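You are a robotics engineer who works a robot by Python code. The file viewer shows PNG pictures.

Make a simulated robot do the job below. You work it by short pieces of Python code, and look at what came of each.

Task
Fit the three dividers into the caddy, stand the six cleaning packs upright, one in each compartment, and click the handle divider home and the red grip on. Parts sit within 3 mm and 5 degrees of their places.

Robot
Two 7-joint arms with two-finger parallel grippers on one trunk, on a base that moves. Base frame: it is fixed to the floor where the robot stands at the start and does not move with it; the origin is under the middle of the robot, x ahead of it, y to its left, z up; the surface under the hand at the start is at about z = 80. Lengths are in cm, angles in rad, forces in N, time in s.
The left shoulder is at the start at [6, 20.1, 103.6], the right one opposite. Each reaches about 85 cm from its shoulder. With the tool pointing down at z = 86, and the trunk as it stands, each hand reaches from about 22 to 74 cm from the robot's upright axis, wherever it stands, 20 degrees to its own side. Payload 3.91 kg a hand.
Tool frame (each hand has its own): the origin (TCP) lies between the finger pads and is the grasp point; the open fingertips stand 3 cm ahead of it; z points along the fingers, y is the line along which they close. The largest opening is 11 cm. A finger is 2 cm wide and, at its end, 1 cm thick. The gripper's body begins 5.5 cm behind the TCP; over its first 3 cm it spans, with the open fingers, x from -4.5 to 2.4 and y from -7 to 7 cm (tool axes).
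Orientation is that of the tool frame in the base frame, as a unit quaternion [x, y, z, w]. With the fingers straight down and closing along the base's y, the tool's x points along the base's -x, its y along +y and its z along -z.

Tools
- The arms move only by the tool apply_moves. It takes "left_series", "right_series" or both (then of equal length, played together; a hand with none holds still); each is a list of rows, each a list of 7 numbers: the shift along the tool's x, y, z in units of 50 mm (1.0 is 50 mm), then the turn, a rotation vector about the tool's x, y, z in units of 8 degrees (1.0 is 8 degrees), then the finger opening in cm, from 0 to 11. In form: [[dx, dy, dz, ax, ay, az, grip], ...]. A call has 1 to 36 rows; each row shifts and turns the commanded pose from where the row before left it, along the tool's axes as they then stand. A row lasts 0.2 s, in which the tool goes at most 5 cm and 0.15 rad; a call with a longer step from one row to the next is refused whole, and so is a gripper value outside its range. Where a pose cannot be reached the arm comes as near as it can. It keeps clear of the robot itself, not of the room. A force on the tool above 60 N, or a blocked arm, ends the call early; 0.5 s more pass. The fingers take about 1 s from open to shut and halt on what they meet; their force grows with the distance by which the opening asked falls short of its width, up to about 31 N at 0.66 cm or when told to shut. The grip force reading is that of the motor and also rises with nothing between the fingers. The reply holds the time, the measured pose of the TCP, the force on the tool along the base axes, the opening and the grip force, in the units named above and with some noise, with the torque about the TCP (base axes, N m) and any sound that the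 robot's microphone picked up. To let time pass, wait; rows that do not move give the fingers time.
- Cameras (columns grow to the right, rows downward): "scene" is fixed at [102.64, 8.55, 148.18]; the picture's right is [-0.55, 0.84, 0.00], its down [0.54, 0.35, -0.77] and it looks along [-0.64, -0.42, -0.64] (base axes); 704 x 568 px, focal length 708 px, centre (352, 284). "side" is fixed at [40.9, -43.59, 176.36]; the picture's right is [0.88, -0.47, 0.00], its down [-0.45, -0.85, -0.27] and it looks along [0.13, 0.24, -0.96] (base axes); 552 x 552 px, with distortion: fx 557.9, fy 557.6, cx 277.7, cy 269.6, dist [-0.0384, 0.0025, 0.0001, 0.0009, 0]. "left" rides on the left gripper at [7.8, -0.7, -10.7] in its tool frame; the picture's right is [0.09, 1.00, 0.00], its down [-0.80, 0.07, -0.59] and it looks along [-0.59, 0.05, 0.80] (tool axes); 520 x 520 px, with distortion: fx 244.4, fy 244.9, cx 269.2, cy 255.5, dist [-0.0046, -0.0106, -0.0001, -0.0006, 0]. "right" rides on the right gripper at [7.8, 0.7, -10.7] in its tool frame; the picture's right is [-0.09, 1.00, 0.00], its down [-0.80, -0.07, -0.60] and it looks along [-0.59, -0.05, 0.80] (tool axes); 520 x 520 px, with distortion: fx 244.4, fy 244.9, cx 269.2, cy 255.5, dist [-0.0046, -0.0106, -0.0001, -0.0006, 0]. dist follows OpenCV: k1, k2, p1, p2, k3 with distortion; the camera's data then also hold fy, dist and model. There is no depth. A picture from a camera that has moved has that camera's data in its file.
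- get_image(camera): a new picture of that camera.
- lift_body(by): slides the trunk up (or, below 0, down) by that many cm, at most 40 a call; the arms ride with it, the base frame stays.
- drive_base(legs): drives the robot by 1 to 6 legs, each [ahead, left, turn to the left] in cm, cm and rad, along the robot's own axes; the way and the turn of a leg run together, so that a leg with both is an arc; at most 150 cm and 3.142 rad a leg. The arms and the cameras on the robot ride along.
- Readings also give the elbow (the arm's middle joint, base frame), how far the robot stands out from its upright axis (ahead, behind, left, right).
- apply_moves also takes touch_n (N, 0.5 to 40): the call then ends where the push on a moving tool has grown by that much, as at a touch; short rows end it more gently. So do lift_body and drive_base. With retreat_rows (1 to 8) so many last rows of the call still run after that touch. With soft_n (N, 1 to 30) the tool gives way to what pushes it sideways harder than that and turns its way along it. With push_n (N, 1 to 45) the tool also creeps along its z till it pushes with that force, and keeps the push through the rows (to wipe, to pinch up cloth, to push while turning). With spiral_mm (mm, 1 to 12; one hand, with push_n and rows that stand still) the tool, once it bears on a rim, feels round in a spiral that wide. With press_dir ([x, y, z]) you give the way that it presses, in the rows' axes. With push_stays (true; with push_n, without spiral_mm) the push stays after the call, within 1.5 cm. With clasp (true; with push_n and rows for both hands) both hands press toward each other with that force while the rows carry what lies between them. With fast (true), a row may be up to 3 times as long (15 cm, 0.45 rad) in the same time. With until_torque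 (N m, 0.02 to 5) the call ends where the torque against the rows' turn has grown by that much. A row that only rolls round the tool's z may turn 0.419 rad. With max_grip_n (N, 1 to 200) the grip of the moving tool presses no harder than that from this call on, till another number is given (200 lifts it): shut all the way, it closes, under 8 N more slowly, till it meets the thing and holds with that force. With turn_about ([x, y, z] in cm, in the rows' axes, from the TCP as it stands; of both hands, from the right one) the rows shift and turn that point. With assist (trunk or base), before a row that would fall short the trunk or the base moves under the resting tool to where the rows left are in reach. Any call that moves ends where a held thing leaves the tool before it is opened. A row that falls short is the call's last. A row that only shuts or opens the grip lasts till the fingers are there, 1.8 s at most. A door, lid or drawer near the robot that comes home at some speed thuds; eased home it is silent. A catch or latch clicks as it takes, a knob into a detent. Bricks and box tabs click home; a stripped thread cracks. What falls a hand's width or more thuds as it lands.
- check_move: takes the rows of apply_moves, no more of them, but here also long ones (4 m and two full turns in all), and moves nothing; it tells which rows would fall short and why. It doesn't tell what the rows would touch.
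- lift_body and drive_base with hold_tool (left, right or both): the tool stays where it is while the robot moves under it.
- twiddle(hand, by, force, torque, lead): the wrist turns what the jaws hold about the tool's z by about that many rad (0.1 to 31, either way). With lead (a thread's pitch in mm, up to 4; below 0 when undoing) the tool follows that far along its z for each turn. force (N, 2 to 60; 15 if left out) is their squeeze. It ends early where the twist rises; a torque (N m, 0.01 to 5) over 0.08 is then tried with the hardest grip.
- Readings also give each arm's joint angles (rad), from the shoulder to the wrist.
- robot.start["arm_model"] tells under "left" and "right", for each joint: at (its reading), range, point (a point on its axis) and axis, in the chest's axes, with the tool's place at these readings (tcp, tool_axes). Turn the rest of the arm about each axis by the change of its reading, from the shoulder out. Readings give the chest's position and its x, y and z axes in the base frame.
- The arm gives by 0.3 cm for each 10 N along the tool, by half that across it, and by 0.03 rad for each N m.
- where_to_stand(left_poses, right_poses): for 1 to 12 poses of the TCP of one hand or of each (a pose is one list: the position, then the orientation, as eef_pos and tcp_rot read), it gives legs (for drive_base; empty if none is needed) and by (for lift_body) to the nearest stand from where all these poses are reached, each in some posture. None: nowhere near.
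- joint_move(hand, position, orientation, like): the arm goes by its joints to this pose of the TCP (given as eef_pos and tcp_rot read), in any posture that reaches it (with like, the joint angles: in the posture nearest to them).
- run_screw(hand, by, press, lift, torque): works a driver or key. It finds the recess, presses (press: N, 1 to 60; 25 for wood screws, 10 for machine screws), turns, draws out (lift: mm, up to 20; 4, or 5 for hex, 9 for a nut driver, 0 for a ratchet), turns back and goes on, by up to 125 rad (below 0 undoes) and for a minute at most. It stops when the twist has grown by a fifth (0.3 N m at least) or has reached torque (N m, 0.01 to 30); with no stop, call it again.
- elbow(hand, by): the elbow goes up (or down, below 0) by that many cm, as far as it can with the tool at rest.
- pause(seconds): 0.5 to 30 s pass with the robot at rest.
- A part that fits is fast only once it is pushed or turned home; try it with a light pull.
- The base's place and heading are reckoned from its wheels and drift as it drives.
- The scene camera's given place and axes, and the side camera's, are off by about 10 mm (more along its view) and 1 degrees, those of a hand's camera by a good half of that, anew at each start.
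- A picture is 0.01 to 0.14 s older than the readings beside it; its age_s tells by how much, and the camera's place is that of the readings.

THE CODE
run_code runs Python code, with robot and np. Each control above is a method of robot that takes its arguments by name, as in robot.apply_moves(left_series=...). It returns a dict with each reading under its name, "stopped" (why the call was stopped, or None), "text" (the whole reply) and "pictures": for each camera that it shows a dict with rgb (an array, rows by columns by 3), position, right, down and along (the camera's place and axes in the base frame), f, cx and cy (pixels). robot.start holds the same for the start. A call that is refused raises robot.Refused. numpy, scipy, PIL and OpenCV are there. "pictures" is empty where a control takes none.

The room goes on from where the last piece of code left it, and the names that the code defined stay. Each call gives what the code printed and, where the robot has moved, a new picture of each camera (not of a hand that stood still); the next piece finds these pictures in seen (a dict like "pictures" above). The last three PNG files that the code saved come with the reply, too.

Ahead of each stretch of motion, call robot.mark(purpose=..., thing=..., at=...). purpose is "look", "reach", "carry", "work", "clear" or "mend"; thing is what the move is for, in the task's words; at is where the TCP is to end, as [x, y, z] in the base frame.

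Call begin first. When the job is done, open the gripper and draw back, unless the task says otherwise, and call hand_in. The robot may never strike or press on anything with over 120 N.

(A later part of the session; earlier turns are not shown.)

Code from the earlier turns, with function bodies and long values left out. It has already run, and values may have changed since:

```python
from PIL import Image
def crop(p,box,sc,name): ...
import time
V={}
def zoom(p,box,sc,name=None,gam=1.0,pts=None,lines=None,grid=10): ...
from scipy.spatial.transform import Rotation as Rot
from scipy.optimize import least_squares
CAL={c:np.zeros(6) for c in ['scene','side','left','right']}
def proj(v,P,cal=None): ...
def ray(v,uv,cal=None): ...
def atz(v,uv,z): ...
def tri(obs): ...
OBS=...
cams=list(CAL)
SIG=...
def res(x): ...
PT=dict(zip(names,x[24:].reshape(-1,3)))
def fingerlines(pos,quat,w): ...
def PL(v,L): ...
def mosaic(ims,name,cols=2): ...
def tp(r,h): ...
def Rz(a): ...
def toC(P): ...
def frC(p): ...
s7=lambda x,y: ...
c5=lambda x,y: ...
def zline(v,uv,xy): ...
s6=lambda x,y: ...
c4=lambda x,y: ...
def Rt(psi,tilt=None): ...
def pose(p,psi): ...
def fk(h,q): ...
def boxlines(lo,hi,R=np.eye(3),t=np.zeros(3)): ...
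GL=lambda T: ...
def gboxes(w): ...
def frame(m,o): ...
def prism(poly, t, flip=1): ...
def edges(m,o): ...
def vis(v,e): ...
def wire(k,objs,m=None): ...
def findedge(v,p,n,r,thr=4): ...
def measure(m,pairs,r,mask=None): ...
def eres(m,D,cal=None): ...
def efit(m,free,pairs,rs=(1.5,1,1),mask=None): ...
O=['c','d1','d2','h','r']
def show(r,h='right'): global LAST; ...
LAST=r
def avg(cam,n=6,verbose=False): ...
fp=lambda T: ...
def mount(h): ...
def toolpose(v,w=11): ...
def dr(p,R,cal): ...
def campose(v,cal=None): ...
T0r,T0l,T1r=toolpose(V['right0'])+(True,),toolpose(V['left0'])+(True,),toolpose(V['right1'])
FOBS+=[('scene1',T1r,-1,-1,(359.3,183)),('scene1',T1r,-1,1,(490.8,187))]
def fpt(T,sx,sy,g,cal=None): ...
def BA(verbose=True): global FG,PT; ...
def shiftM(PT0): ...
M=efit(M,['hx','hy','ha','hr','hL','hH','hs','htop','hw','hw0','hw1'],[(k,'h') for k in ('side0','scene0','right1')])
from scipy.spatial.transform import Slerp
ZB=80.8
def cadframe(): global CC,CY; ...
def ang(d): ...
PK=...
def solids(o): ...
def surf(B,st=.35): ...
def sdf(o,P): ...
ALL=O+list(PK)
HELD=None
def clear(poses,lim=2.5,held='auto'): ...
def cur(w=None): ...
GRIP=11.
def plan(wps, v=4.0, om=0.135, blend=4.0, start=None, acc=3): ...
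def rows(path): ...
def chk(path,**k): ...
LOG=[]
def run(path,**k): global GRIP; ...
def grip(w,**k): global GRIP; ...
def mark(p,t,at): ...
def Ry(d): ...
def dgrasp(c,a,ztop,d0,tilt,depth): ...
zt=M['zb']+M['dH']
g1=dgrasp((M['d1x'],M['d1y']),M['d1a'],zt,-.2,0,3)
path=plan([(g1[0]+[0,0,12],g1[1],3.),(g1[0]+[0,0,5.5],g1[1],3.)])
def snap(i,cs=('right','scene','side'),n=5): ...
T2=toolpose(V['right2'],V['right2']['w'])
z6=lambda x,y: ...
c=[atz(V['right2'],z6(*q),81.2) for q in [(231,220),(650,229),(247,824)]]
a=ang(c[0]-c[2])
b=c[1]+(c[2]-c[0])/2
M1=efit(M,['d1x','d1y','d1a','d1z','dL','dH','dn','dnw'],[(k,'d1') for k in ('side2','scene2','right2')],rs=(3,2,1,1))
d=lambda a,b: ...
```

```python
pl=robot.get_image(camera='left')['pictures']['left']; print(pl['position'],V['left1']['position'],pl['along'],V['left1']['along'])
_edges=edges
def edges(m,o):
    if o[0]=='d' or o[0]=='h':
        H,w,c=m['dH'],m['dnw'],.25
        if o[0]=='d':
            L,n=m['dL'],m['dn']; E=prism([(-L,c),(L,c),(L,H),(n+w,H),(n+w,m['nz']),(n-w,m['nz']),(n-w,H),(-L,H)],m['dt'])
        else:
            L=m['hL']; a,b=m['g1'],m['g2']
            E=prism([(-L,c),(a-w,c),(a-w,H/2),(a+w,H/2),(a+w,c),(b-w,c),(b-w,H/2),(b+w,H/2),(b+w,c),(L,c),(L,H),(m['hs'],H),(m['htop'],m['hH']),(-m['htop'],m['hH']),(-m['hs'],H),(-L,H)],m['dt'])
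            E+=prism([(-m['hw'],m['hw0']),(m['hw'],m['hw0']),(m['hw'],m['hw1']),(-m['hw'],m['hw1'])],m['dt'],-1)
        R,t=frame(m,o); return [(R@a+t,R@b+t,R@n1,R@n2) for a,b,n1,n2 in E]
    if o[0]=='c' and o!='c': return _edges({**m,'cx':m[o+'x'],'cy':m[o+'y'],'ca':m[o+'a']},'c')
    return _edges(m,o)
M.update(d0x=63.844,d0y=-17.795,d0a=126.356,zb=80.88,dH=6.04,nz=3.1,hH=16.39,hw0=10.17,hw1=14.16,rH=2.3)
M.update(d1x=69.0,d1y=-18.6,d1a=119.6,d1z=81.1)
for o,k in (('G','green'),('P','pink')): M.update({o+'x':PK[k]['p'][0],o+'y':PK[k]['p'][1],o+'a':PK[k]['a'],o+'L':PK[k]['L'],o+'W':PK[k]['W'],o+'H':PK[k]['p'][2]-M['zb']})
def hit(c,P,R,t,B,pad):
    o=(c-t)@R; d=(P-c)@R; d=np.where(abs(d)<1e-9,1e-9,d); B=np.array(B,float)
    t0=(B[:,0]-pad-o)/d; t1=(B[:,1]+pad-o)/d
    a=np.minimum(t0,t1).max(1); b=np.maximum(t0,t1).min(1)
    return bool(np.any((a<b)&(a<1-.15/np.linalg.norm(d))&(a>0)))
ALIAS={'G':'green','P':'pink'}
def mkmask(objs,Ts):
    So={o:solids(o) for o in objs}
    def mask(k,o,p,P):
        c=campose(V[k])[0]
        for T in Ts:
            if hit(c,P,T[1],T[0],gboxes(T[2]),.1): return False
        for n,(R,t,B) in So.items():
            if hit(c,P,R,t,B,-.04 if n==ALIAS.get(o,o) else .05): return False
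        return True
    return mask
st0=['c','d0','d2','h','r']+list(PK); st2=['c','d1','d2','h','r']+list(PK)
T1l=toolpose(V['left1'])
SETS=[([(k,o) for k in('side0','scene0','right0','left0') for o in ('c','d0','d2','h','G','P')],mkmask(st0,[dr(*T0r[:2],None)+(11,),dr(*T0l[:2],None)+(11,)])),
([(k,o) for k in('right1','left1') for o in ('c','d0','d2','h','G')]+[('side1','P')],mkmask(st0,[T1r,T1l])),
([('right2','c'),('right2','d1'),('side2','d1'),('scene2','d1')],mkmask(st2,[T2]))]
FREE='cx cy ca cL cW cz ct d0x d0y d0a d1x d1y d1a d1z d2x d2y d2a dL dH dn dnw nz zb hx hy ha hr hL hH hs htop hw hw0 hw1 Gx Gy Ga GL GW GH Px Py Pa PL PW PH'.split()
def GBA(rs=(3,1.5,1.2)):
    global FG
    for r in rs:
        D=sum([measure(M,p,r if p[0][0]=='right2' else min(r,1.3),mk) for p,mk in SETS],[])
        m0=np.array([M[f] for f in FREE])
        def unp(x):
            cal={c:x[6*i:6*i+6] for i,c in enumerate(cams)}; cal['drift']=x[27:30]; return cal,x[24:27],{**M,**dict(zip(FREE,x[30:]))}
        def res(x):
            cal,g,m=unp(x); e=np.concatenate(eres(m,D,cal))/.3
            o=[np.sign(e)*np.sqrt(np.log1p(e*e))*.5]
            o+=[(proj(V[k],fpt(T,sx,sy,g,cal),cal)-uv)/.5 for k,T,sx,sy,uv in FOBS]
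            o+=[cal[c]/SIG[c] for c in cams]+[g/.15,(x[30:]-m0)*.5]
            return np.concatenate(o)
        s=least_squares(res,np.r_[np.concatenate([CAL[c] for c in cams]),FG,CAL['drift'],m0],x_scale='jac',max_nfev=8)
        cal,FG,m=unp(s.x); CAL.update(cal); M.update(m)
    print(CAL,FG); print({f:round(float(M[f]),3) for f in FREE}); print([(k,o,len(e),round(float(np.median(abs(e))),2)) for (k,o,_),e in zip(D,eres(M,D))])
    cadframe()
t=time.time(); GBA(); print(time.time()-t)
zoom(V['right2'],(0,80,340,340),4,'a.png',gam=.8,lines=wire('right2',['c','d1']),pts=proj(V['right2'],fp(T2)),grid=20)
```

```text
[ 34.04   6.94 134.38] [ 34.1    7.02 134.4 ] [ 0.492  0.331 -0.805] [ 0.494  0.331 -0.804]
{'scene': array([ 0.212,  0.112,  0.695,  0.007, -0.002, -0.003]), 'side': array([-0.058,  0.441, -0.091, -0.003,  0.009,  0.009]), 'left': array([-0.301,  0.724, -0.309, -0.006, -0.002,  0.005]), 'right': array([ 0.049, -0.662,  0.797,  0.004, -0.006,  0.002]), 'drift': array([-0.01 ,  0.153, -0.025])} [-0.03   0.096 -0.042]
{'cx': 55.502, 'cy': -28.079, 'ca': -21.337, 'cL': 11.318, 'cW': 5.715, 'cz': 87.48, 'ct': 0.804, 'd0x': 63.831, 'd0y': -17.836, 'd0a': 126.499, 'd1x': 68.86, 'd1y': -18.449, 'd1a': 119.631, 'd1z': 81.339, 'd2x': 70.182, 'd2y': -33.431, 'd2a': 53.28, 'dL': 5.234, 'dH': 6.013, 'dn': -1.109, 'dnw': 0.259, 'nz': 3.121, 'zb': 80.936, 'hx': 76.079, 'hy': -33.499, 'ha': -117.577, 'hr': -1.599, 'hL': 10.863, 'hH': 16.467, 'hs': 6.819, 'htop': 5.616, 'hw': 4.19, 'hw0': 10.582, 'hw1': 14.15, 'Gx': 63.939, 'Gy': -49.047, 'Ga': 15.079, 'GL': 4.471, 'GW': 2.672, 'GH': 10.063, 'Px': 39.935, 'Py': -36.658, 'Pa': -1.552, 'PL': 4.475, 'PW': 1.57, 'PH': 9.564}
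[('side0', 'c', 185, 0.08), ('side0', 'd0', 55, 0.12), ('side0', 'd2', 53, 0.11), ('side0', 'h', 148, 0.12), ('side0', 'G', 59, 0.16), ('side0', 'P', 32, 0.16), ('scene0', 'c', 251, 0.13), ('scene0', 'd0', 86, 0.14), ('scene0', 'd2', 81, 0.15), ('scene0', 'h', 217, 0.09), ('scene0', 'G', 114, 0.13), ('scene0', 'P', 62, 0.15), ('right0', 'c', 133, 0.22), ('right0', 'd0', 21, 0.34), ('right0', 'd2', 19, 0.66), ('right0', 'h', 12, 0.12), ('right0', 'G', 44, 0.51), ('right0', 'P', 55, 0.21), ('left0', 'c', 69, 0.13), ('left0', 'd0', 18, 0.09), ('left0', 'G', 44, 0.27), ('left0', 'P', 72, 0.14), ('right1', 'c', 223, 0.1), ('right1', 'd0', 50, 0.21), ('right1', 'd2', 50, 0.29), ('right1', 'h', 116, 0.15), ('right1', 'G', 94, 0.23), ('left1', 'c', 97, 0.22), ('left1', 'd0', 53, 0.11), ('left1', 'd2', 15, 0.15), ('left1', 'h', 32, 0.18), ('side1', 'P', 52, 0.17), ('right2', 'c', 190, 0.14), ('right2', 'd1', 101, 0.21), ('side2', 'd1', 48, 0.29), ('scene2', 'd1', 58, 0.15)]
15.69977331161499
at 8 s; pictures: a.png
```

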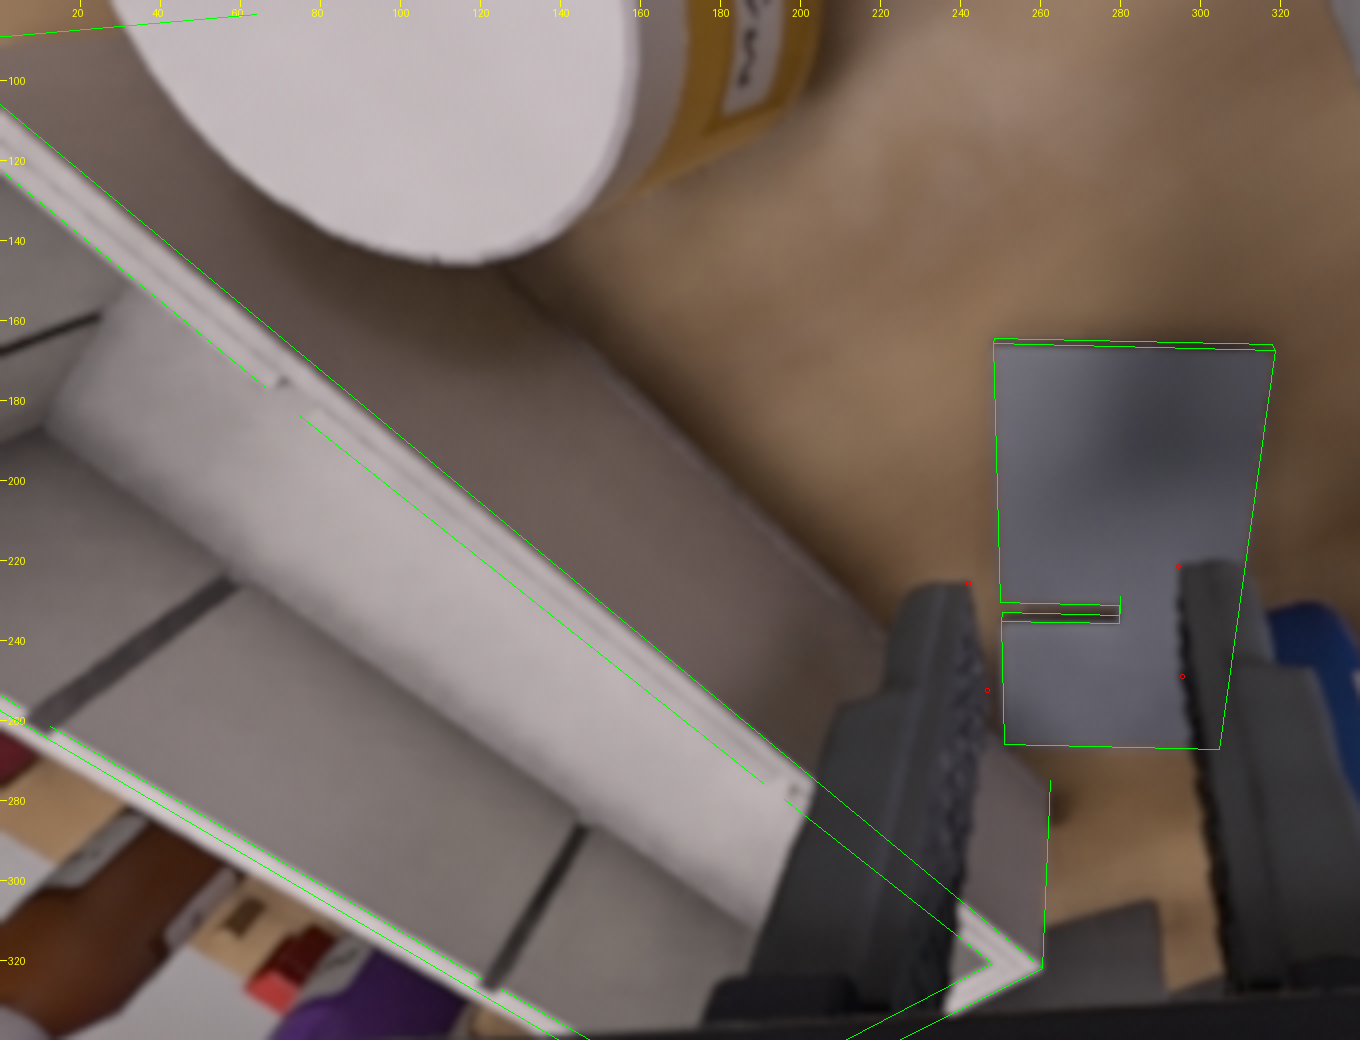

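```python
M['d1p']=0.
mk=SETS[2][1]
M1=efit(M,['d1x','d1y','d1a','d1z','d1r','d1p'],[(k,'d1') for k in ('side2','scene2','right2')],rs=(1.5,1.5,1.2),mask=mk)
M2=efit(M,['d1x','d1y','d1a','d1z','d1r','d1p'],[(k,'d1') for k in ('side2','scene2')],rs=(1.5,1.5,1.2),mask=mk)
PT={n:tri(OBS[n]) for n in OBS}; print({n:PT[n] for n in ('B1','B2','B3','jar','blue','purple','brown')})
from scipy.spatial import ConvexHull
def ring(L,W,n,z,N=48):
    t=np.linspace(0,2*np.pi,N,endpoint=False); c,s=np.cos(t),np.sin(t)
    return np.c_[L*np.sign(c)*abs(c)**(2/n),W*np.sign(s)*abs(s)**(2/n),np.full(N,z)]
def bot(x): # x,y,a,L,W,n,zs
    return np.r_[ring(x[3],x[4],x[5],81.2),ring(x[3],x[4],x[5],x[6]),ring(x[7],x[8],2.3,x[9])]@Rz(np.radians(x[2])).T+[x[0],x[1],0]
def hull(v,P):
    q=proj(v,P); h=q[ConvexHull(q).vertices]; return list(zip(h,np.roll(h,-1,0)))
def silfit(fun,x0,ks,rs=(3,2,1.5,1.2),w=None):
    x=np.array(x0,float); w=np.full(len(x),.3) if w is None else np.array(w)
    for r in rs:
        D=[]
        for k in ks:
            H=hull(V[k],fun(x)); rows=[]; acc=0
            for a,b in H:
                l=np.linalg.norm(b-a); n=np.array([b[1]-a[1],a[0]-b[0]])/l
                while acc<l:
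                    p=a+(b-a)*acc/l; acc+=2.5
                    if min(p)<3 or p[0]>V[k]['rgb'].shape[1]-3: continue
                    q=findedge(V[k],p,n,r,8)
                    if q is not None: rows.append((*q,*n))
                acc-=l
            D.append((k,np.array(rows)))
        f=lambda x:np.concatenate([(proj(V[k],fun(x))@A[:,2:].T).max(0)-(A[:,:2]*A[:,2:]).sum(1) for k,A in D]+[(x-x0)*w])
        x=least_squares(f,x,loss='cauchy',f_scale=.5).x
    print(x,np.median(abs(f(x)))); return x
w=[1,1,.05,1,1,.5,.5,1,1,1]
xb=silfit(bot,[*PT['blue'][:2],-38,2.95,1.55,3.5,90.2,1.6,1.3,91.8],['side1','scene1','right1','left1'],w=w)
xp=silfit(bot,[*PT['purple'][:2],-103,2.65,1.95,3.5,89.6,1.5,1.4,91.6],['side1','scene1','right1','left0','right0'],w=w)
mosaic([zoom(V[k],b,7,gam=.7,lines=hull(V[k],bot(x))) for k,b,x in [('side1',(335,170,400,235),xb),('scene1',(240,470,325,560),xb),('right1',(180,190,245,255),xb),('side1',(310,320,375,385),xp),('scene1',(200,290,275,375),xp),('right1',(60,30,150,100),xp)]],'a.png',3)
```

```text
{'d1x': 68.858, 'd1y': -18.449, 'd1a': 119.588, 'd1z': 81.313, 'd1r': -89.487, 'd1p': 0.154}
[('side2', 'd1', 47, 0.29), ('scene2', 'd1', 46, 0.15), ('right2', 'd1', 101, 0.18)]
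{'d1x': 68.869, 'd1y': -18.419, 'd1a': 119.743, 'd1z': 81.353, 'd1r': -89.796, 'd1p': 0.19}
[('side2', 'd1', 47, 0.18), ('scene2', 'd1', 59, 0.16)]
{'B1': array([48.913, -1.238, 80.658]), 'B2': array([ 29.487, -38.468,  80.816]), 'B3': array([ 66.694, -57.843,  80.911]), 'jar': array([ 53.216, -14.393,  89.976]), 'blue': array([ 72.279, -20.734,  93.616]), 'purple': array([ 54.617, -40.772,  93.497]), 'brown': array([ 48.462, -38.647,  91.505])}
[ 72.318 -20.713 -37.551   2.974   1.553   3.038  90.097   0.932   1.22   91.94 ] 0.2403920037959324
[  54.646  -40.752 -105.007    2.643    1.942    3.493   90.002    1.672    1.223   91.325] 0.23233628435349374
at 8 s; pictures: a.png
```

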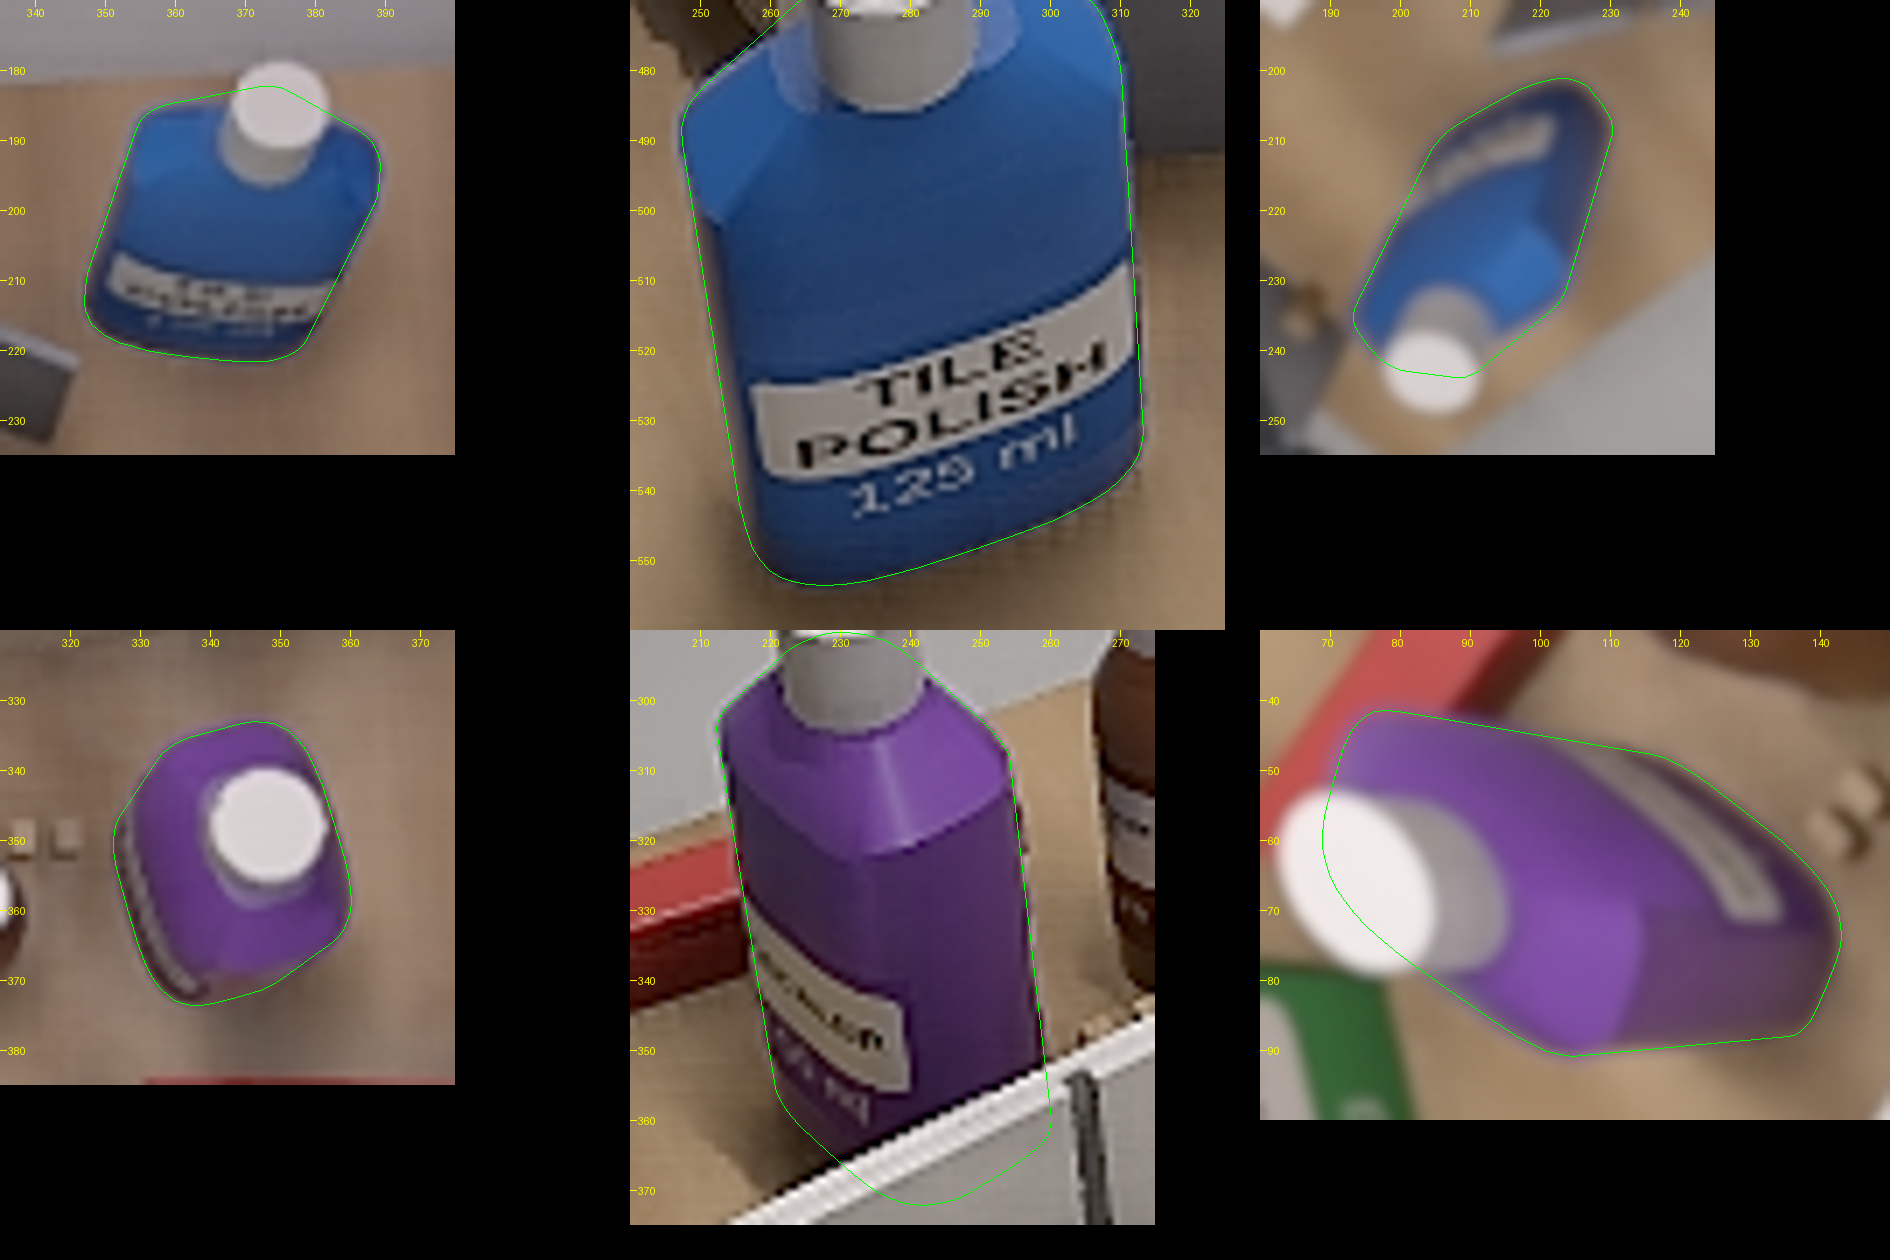

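```python
ZB=81.12
PK['blue'].update(p=np.r_[xb[:2],93.6],a=xb[2]); PK['purple'].update(p=np.r_[xp[:2],93.5],a=xp[2]); PK['jar']['p']=PT['jar']; PK['brown']['p']=PT['brown']
for o,k in (('G','green'),('P','pink')): PK[k].update(p=np.array([M[o+'x'],M[o+'y'],M['zb']+M[o+'H']]),a=M[o+'a'])
PK['blue']['n']=3.3; PK['purple']['n']=3.5; PK['jar']['n']=2; PK['brown']['n']=2
for k in PK: PK[k]['H']=PK[k]['p'][2]-ZB
_solids=solids
def solids(o):
    if o in PK and 'n' in PK[o]:
        k=PK[o]; B=[]; e=2/k['n']; top=-2.6 if 'cap' in k else 0
        for t0,t1 in ((0,25),(20,40),(37,53),(50,70),(65,90)):
            L,W=k['L']*np.cos(np.radians(t0))**e,k['W']*np.sin(np.radians(t1))**e; B.append(((-L,-W,-k['H']),(L,W,top)))
        if 'cap' in k: c=k['cap']; B+=[((-c,-c,-1.8),(c,c,0)),((-.75*k['L'],-.85*k['W'],-2.7),(.75*k['L'],.85*k['W'],-1.8))]
        return Rz(np.radians(k['a'])),np.array(k['p']),B
    R,t,B=_solids(o)
    if o[0] in 'dh' : B[0]=((B[0][0][0],-.2,.22),B[0][1])
    if o=='r': B[0]=((-4,-.9,.2),B[0][1])
    return R,t,B
Rd,td=frame(M,'d1')
for s0 in (2,2.5,3,3.5,4,4.3):
    p=td+Rd@[s0,0,3.13]; p[2]=ZB+3.03
    print(s0,p,clear([(p,Rt(M['d1a']-180),7)]),clear([(p,Rt(M['d1a']),7)]))
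```

```text
2 [ 65.15  -18.258  84.15 ] {('g', 'c'): (2.35, 0), ('g', 'd1'): (0.59, 0), ('g', 'blue'): (0.22, 0)} {('g', 'c'): (2.35, 0), ('g', 'd1'): (0.59, 0), ('g', 'blue'): (0.22, 0)}
2.5 [ 64.903 -17.823  84.15 ] {('g', 'd1'): (0.59, 0), ('g', 'blue'): (0.71, 0)} {('g', 'd1'): (0.59, 0), ('g', 'blue'): (0.71, 0)}
3 [ 64.656 -17.389  84.15 ] {('g', 'd1'): (0.59, 0), ('g', 'blue'): (1.12, 0)} {('g', 'd1'): (0.59, 0), ('g', 'blue'): (0.78, 0)}
3.5 [ 64.409 -16.954  84.15 ] {('g', 'd1'): (0.59, 0), ('g', 'blue'): (1.24, 0)} {('g', 'd1'): (0.59, 0), ('g', 'blue'): (0.78, 0)}
4 [ 64.162 -16.519  84.15 ] {('g', 'd1'): (0.59, 0), ('g', 'blue'): (1.52, 0)} {('g', 'd1'): (0.59, 0), ('g', 'blue'): (0.78, 0)}
4.3 [ 64.013 -16.259  84.15 ] {('g', 'd1'): (0.59, 0), ('g', 'jar'): (2.39, 0), ('g', 'blue'): (1.73, 0)} {('g', 'd1'): (0.59, 0), ('g', 'jar'): (2.39, 0), ('g', 'blue'): (0.79, 0)}
at 8 s; pictures: none, as the robot has not moved
```

```python
def meanpose(a,b,w): return ((a[0]+b[0])/2,Rot.from_matrix([a[1],b[1]]).mean().as_matrix(),w)
def meas(h='right'):
    p=dict(robot.get_image(camera=h)['pictures'][h]); p['cam']=h
    return meanpose(toolpose(p),tp(LAST,h),LAST[h+'_grip_width'])
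CMD={'right':meas()[:2]+(3.,),'left':meas('left')[:2]+(11.,)}
def cur(w=None): return CMD['right']
def pad(p,n,front=0): return [p[0]]*front+p+[p[-1]]*(n-len(p)-front)
def series(pr,pl):
    n=max(len(p) for p in (pr,pl) if p); k={}
    if pr: k['right_series']=rows(pad(pr,n))
    if pl: k['left_series']=rows(pad(pl,n))
    return k
def run(pr=None,pl=None,**k):
    r=robot.apply_moves(**series(pr,pl),**k)
    for h,p in (('right',pr),('left',pl)):
        if p:
            show(r,h); T=meas(h); CMD[h]=p[-1]
            print('  ',h,'meas',T[0],'err',T[0]-p[-1][0],np.degrees(Rot.from_matrix(T[1]@p[-1][1].T).as_rotvec()))
            if r['stopped']: CMD[h]=T[:2]+(p[-1][2],)
    return r
def grip(w,h='right',**k):
    p=[CMD[h],CMD[h][:2]+(w,)]
    return run(**{'pr' if h=='right' else 'pl':p},**k)
s0=2.8
pg=td+Rd@[s0,0,3.13]; pg[2]=ZB+3.03; Rg=Rt(M['d1a']-180)
pH=np.array([55,-9,113.]); RH=Rt(-48)
def leftpose(sgn,back=0,roll=0):
    z=-RH[:,0]; x=sgn*RH[:,1]; R=np.c_[x,np.cross(z,x),z]
    t=-RH[:,1]; ax=np.cross(t,[0,0,1.]); R=Rot.from_rotvec(ax*np.radians(roll)).as_matrix()@R
    return pH+[0,0,-2.83]+RH[:,0]*(5.43-s0+back),R
for sgn in (1,-1):
    a=leftpose(sgn,5); print(sgn,'turn',np.degrees(Rot.from_matrix(CMD['left'][1].T@a[1]).magnitude()))
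    pl=plan([a+(2.5,)],start=CMD['left'],v=8,om=.25,acc=1); pr=plan([(pH,RH,5.8)],v=8,acc=1)
    n=max(len(pl),len(pr)); pl=pad(pl,n); pr=pad(pr,n)
    pl+=[leftpose(sgn)+(2.5,),leftpose(sgn)+(.4,),leftpose(sgn)+(.4,)]+[leftpose(sgn,0,a)+(.4,) for a in (30,60,90,90)]+[leftpose(sgn,14,90)+(3,)]
    pT=pH-RH[:,0]*(s0-.2)
    pr+=[pr[-1]]*2+[(pH+[0,0,5],RH,8)]*3+[(pT+[0,0,5],RH,2.5),(pT,RH,2.5),(pT,RH,.4)]
    print(n,robot.check_move(**series(pr,pl))['text'])
path=plan([(pg+[0,0,7],Rg,7.),(pg+[0,0,1.5],Rg,7.)],v=2); print(len(path),clear(path))
```

```text
1 turn 170.64722708283603
13 every row is in reach
-1 turn 90.91348538047596
8 every row is in reach
7 {('g', 'blue'): (1.01, 6), ('g', 'd1'): (1.26, 6)}
at 8 s; pictures: scene, side
```

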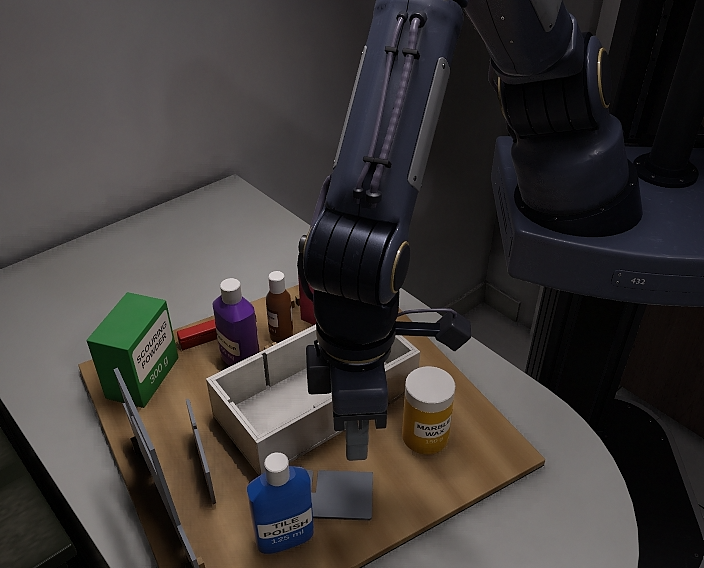

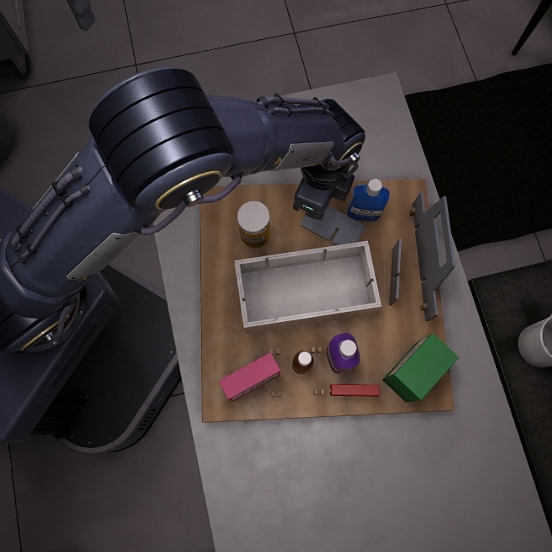

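```python
mark('mend','fallen cross divider',pg)
run(path)
snap(3)
def look(i,objs,b1,b2,b3=None,s1=4,s2=6):
    v=V['right%d'%i]; T=toolpose(v,v['w'])
    zoom(v,b1,s1,'a.png',gam=.7,lines=wire(v,objs),pts=proj(v,fp(T)),grid=20)
    v=V['scene%d'%i]; zoom(v,b2,s2,'b.png',gam=.6,lines=wire(v,objs),pts=proj(v,fp(T)))
    if b3: v=V['side%d'%i]; zoom(v,b3,6,'c.png',gam=.6,lines=wire(v,objs),pts=proj(v,fp(T)))
look(3,['c','d1'],(140,140,400,340),(280,440,420,550))
```

```text
t 9.1 pos [64.82, -17.53, 85.85] psi -59.84 z [-0.005 -0.001 -1.   ] F [-0.8, -0.3, -0.6] T [0.0, -0.01, -0.02] w 6.93 0.1 q [0.367, 0.75, -0.248, 1.621, -0.23, 0.618, 1.19] stop None
  | right joints allow a turn about the tool's z of: [2.618, -4.712]
   right meas [ 64.734 -17.554  85.805] err [-0.021  0.008  0.155] [-0.105  0.295  0.565]
at 9 s; pictures: scene, right, side, a.png, b.png
```

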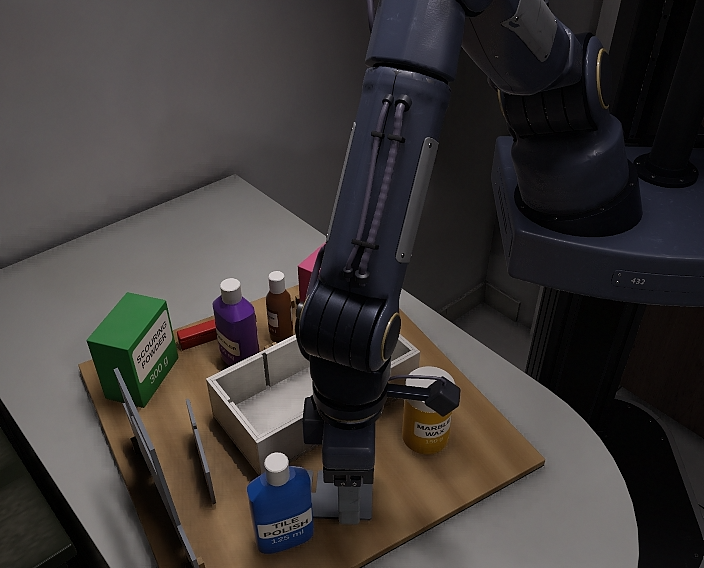

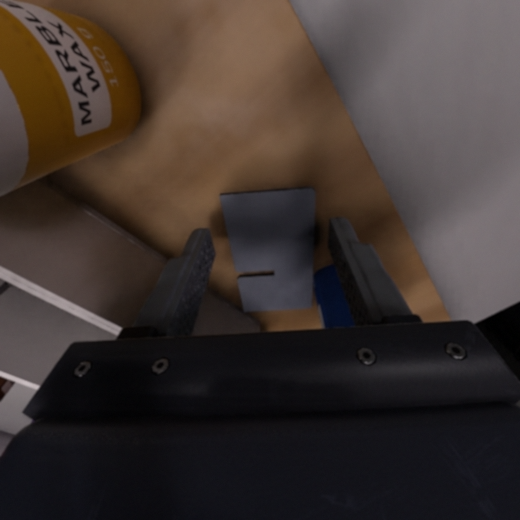

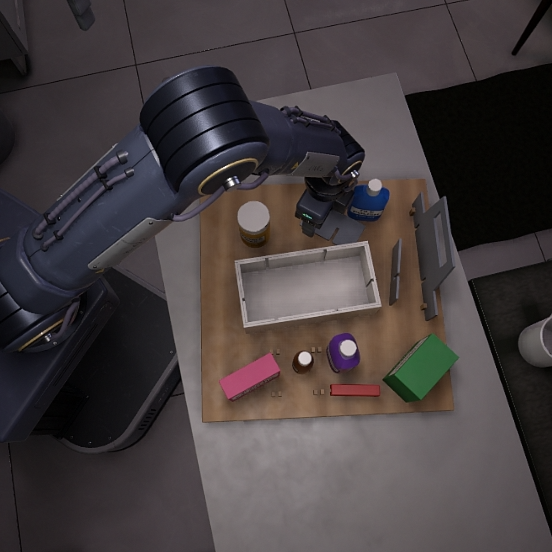

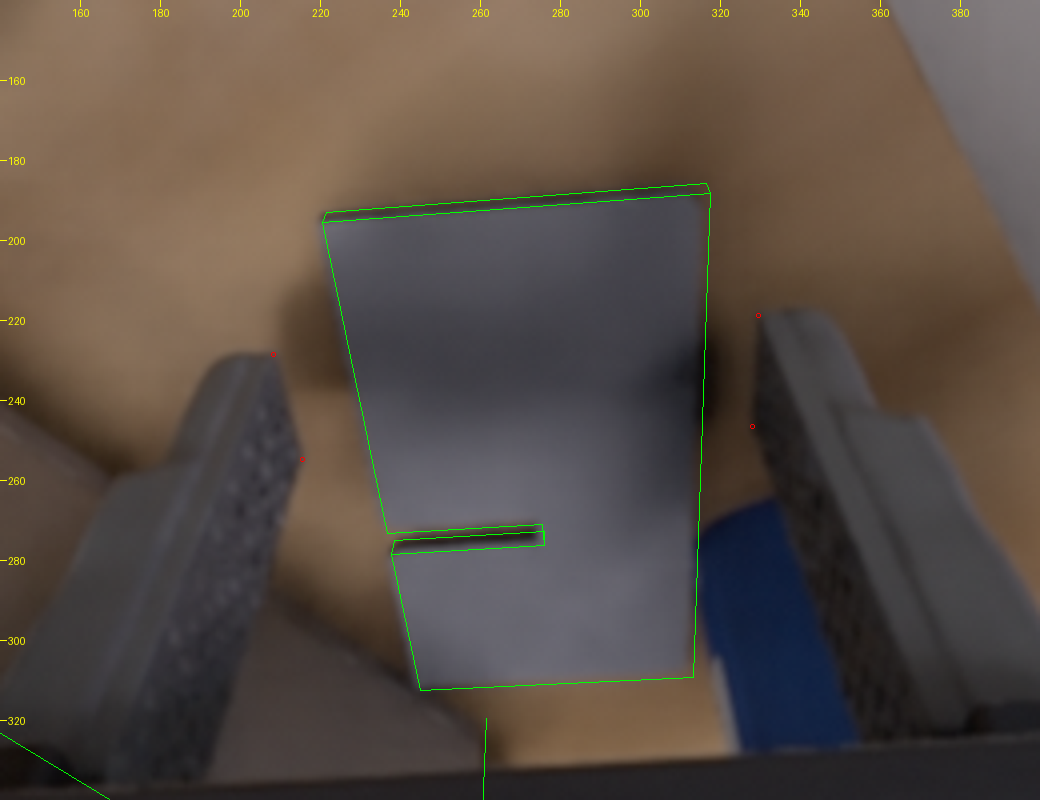

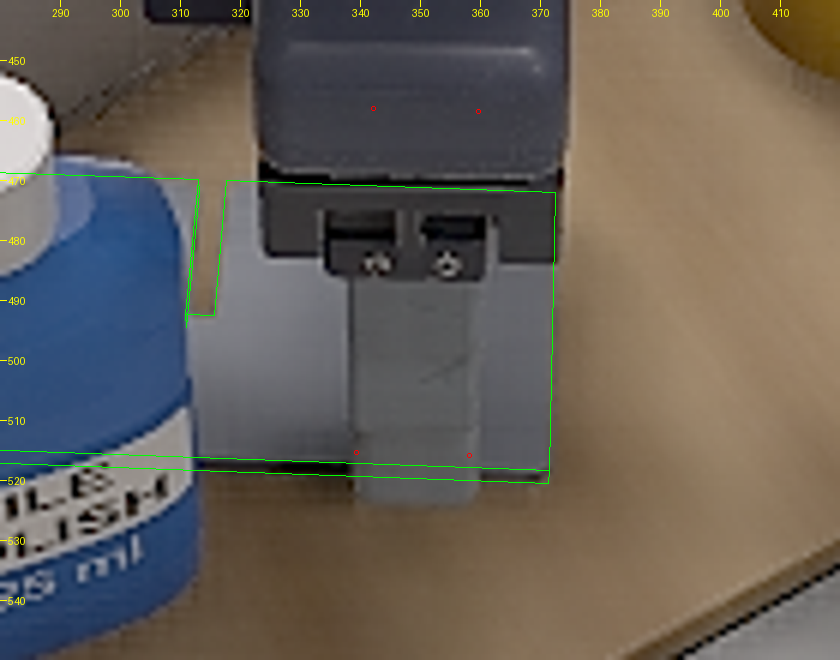

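```python
def down(ds,w=None,h='right',vec=(0,0,-1)):
    p,R,g=CMD[h]; out=[CMD[h]]
    for d in ds: p=p+np.array(vec)*d; out.append((p,R,g if w is None else w))
    return out
r=run(down([.5,.5,.3,.15,.1,.1,.1,.1,.1]),touch_n=3)
```

```text
t 11.2 pos [64.88, -17.53, 84.16] psi -59.84 z [-0.003 -0.001 -1.   ] F [-0.1, -0.1, 1.1] T [0.04, -0.05, 0.01] w 6.93 0.1 q [0.379, 0.791, -0.248, 1.609, -0.227, 0.588, 1.187] stop stopped in row 8 (right hand): the force on the tool changed by as much as was asked; the commanded pose now lies on the row's line, as far along as the tool got
  | right joints allow a turn about the tool's z of: [2.618, -4.712]
  | stopped in row 8 (right hand): the force on the tool changed by as much as was asked; the commanded pose now lies on the row's line, as far along as the tool got
   right meas [ 64.926 -17.568  84.16 ] err [ 0.171 -0.006  0.46 ] [-0.032  0.104  0.494]
at 11 s; pictures: scene, right, side
```

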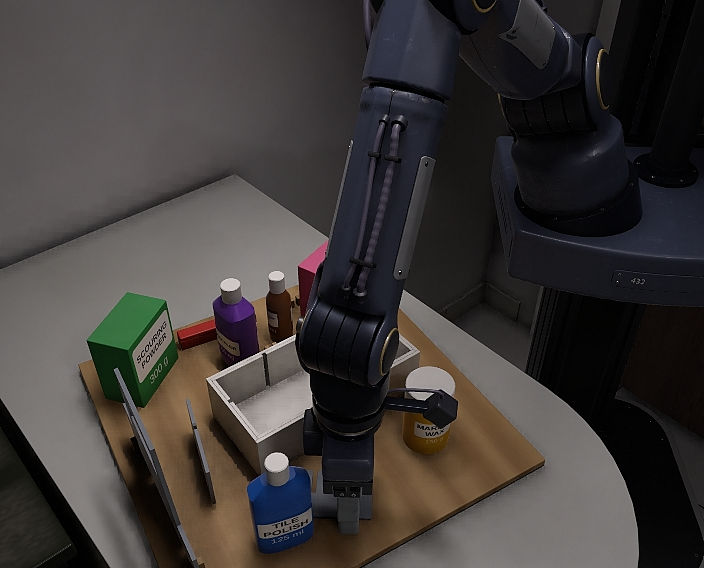

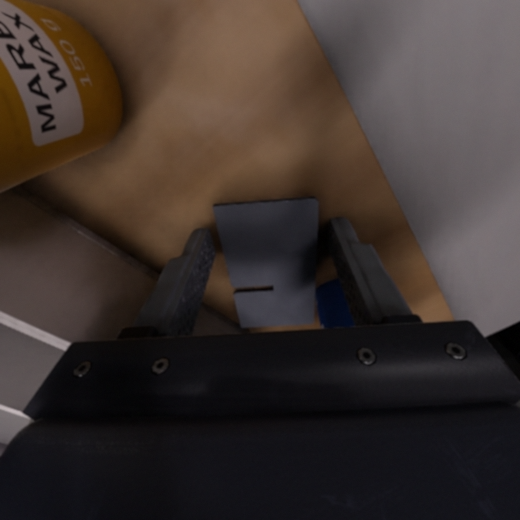

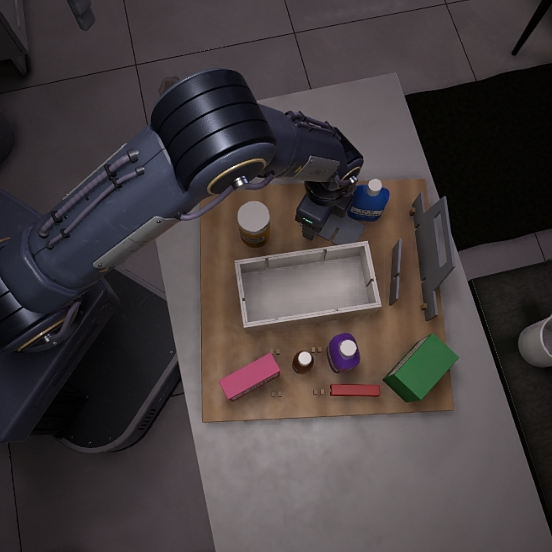

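```python
CMD['right']=(np.r_[pg[:2],84.12],Rg,7.)
def run(pr=None,pl=None,**k):
    r=robot.apply_moves(**series(pr,pl),**k)
    for h,p in (('right',pr),('left',pl)):
        if p:
            show(r,h); T=meas(h); CMD[h]=p[-1]
            if r['stopped']:
                c=[(a[0]*(1-t)+b[0]*t,b[1],b[2]) for a,b in zip(p[:-1],p[1:]) for t in np.linspace(0,1,60)]
                CMD[h]=min(c,key=lambda q:np.linalg.norm(q[0]-T[0]))
            print('  ',h,'meas',T[0],'err',T[0]-CMD[h][0],np.degrees(Rot.from_matrix(T[1]@CMD[h][1].T).as_rotvec()))
    return r
r=grip(0.,max_grip_n=22)
if 5.3<r['right_grip_width']<6.0: r=run(down([.3,.7,1,1,1]))
```

```text
t 12.6 pos [64.8, -17.43, 84.13] psi -59.84 z [-0.003  0.002 -1.   ] F [0.3, 0.1, 0.1] T [0.02, -0.05, -0.01] w 5.73 18.3 q [0.379, 0.792, -0.244, 1.604, -0.225, 0.593, 1.185] stop None
  | right_mean force: [0.46, -0.21, 0.23]
  | right joints allow a turn about the tool's z of: [2.618, -4.712]
   right meas [ 64.893 -17.472  84.2  ] err [0.138 0.09  0.08 ] [0.079 0.223 0.495]
t 14.3 pos [65.36, -17.52, 84.23] psi -59.84 z [ 0.002 -0.001 -1.   ] F [0.1, -0.6, 5.2] T [-0.03, 0.0, 0.0] w 5.73 18.4 q [0.377, 0.798, -0.251, 1.59, -0.215, 0.597, 1.176] stop stopped in row 5 (right hand): the force on the tool passed its limit at 65 N (the readings are from after the stop); the commanded pose is now the measured one
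  | right joints allow a turn about the tool's z of: [2.618, -4.712]
  | stops so far: 1, the hardest at 65 N
  | stopped in row 5 (right hand): the force on the tool passed its limit at 65 N (the readings are from after the stop); the commanded pose is now the measured one
   right meas [ 65.358 -17.602  84.235] err [ 0.603 -0.039  0.115] [-0.07  -0.039  0.529]
at 14 s; hardest force stop 65 N; pictures: scene, right, side
```

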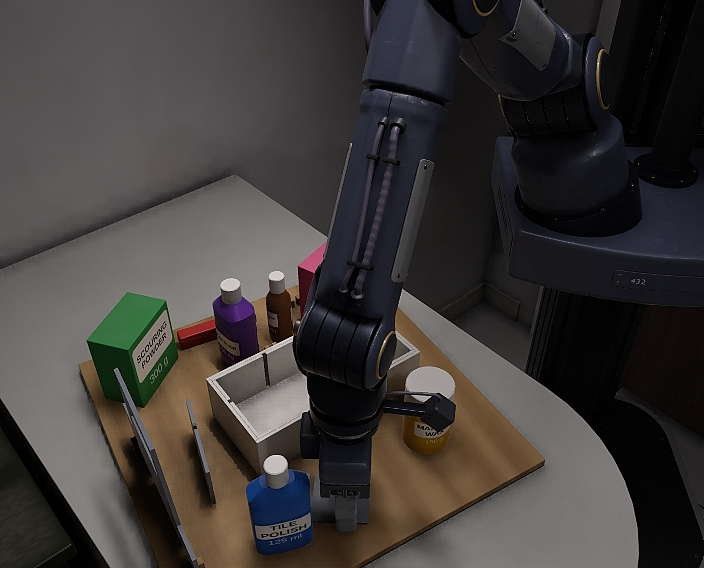

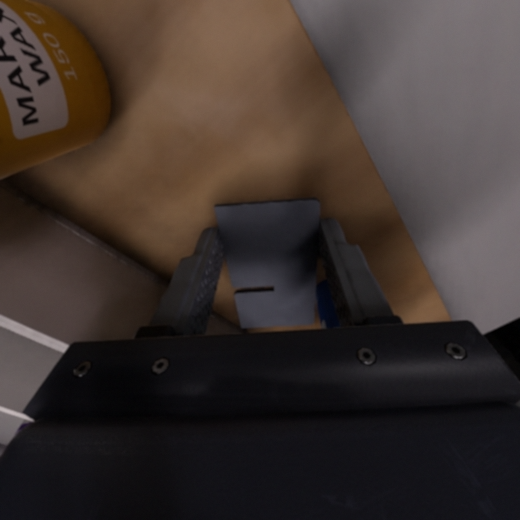

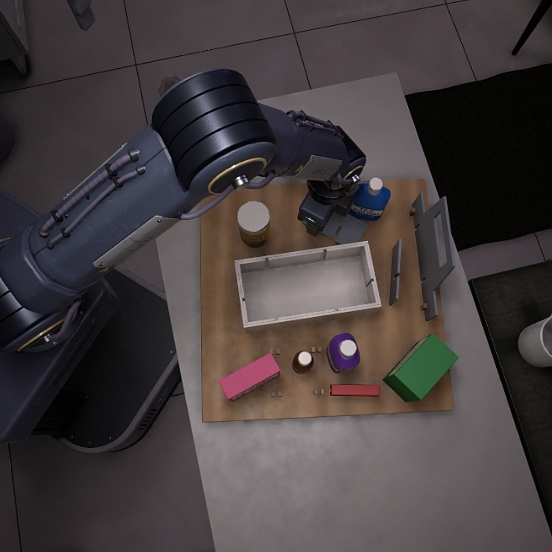

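```python
CMD['right']=meas()[:2]+(0.,)
_run=run
def run(pr=None,pl=None,**k):
    for p in (pr,pl):
        if p and p[-1][0][2]<p[0][0][2]-1e-6 and p[-1][0][2]<84.3: assert 'touch_n' in k,'into the board'
    r=_run(pr,pl,**k)
    if r['stopped'] and 'measured one' in r['stopped']:
        for h,p in (('right',pr),('left',pl)):
            if p: CMD[h]=meas(h)[:2]+(CMD[h][2],)
    return r
p,R,_=CMD['right']
path=plan([(p+[0,0,.3],R,0),(p+[-.2,-.05,1.5],R,0),(p+[-.2,-.05,7.5],R,0)],v=1.5,blend=.4)
print([np.round(q[0],2) for q in path])
mark('mend','fallen cross divider',pH)
r=run(path)
snap(4)
```

```text
[array([ 65.36, -17.6 ,  84.23]), array([ 65.33, -17.61,  84.65]), array([ 65.2 , -17.64,  85.47]), array([ 65.16, -17.65,  86.72]), array([ 65.16, -17.65,  87.98]), array([ 65.16, -17.65,  89.23]), array([ 65.16, -17.65,  90.48]), array([ 65.16, -17.65,  91.32]), array([ 65.16, -17.65,  91.73])]
t 16.4 pos [65.19, -17.62, 91.67] psi -59.84 z [-0.003 -0.001 -1.   ] F [0.9, 0.0, -0.4] T [0.01, 0.04, 0.03] w 5.73 17.9 q [0.311, 0.627, -0.269, 1.618, -0.215, 0.75, 1.175] stop None
  | right joints allow a turn about the tool's z of: [2.443, -4.712]
  | stops so far: 1, the hardest at 65 N
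   right meas [ 65.109 -17.636  91.73 ] err [-0.049  0.016 -0.005] [ 0.035  0.152 -0.081]
at 16 s; pictures: scene, right, side
```

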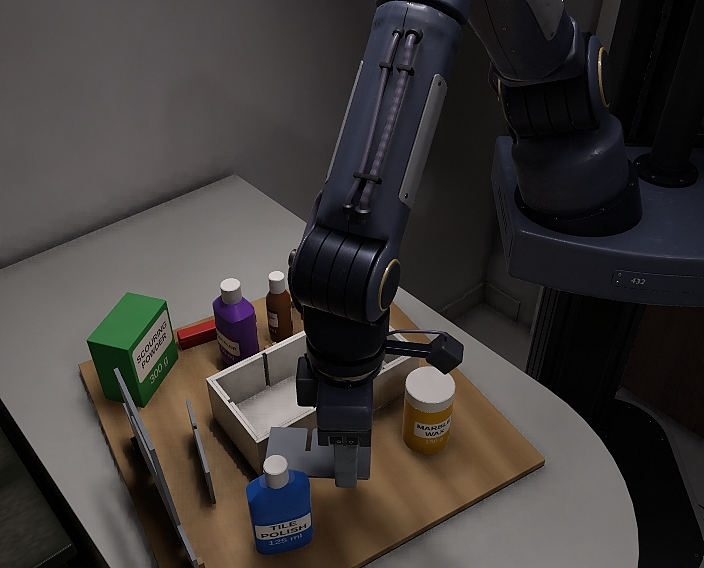

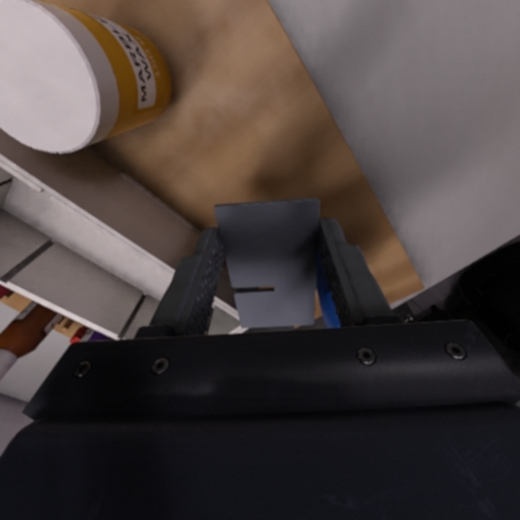

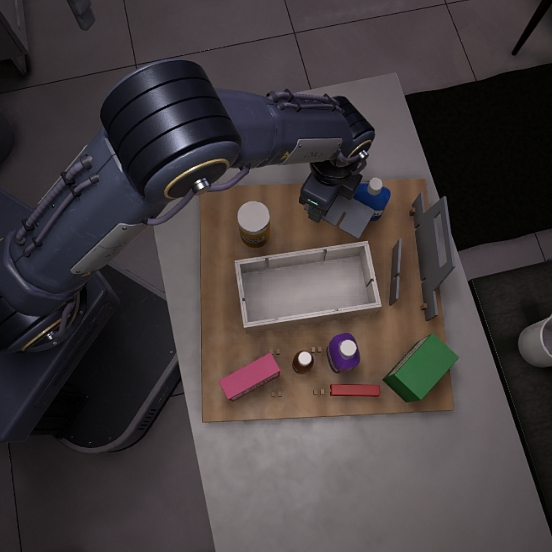

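```python
def gg(pr,pl):
    n=max(len(pr),len(pl)); out=[]
    for a,b in zip(pad(pr,n),pad(pl,n)):
        Q=(surf(gboxes(b[2]),.6)@b[1].T+b[0]-a[0])@a[1]; best=1e9
        for lo,hi in gboxes(a[2]):
            d=np.maximum(np.array(lo)-Q,Q-np.array(hi)); best=min(best,np.linalg.norm(np.maximum(d,0),axis=1).min())
        out.append(round(float(best),1))
    return out
HELD=('d1',Rg.T@Rd,Rg.T@(td-pg))
p,R,_=CMD['right']
pr=plan([(p+[-2,.5,8],R,0),(pH,RH,0)],v=2.5,acc=4)
pl=plan([leftpose(-1,5)+(2.6,)],start=CMD['left'],om=.12)
print(len(pr),len(pl),clear([q[:2]+(5.8,) for q in pr]),gg(pr,pl))
t=robot.check_move(**series(pr,pl))['text']; print(t)
if min(gg(pr,pl))>2.5 and t=='every row is in reach':
    r=run(pr,pl); snap(5,cs=cams)
```

```text
15 17 {('g', 'blue'): (2.2, 0), ('held', 'c'): (1.28, 0), ('held', 'blue'): (-0.35, 0)} [25.8, 25.0, 23.4, 21.1, 18.4, 15.5, 12.7, 9.9, 7.4, 5.0, 2.7, 3.0, 4.0, 5.0, 4.6, 3.9, 3.6]
every row is in reach
t 21.1 pos [55.01, -9.03, 112.93] psi -48.05 z [-0.003 -0.001 -1.   ] F [-0.1, -0.6, -0.5] T [0.03, -0.01, -0.02] w 5.73 18.3 q [-0.096, 0.124, -0.18, 1.751, -0.344, 1.258, 1.365] stop None
  | left joints allow a turn about the tool's z of: [5.585, -4.189]
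  | right joints allow a turn about the tool's z of: [1.571, -4.363]
  | stops so far: 1, the hardest at 65 N
   right meas [ 55.007  -9.104 112.888] err [ 0.007 -0.104 -0.112] [-0.063  0.152 -0.093]
t 21.1 pos [49.72, -3.44, 110.2] psi -68.91 z [ 0.671 -0.741  0.001] F [0.5, -0.3, 0.8] T [-0.02, -0.02, -0.01] w 2.5 0.0 q [0.23, 1.559, 1.234, 1.977, 0.003, -0.421, -0.073] stop None
  | left joints allow a turn about the tool's z of: [5.585, -4.189]
  | right joints allow a turn about the tool's z of: [1.571, -4.363]
  | stops so far: 1, the hardest at 65 N
   left meas [ 49.786  -3.416 110.186] err [-0.109 -0.087  0.016] [ 0.067 -0.104  0.187]
at 21 s; pictures: scene, right, left, side
```

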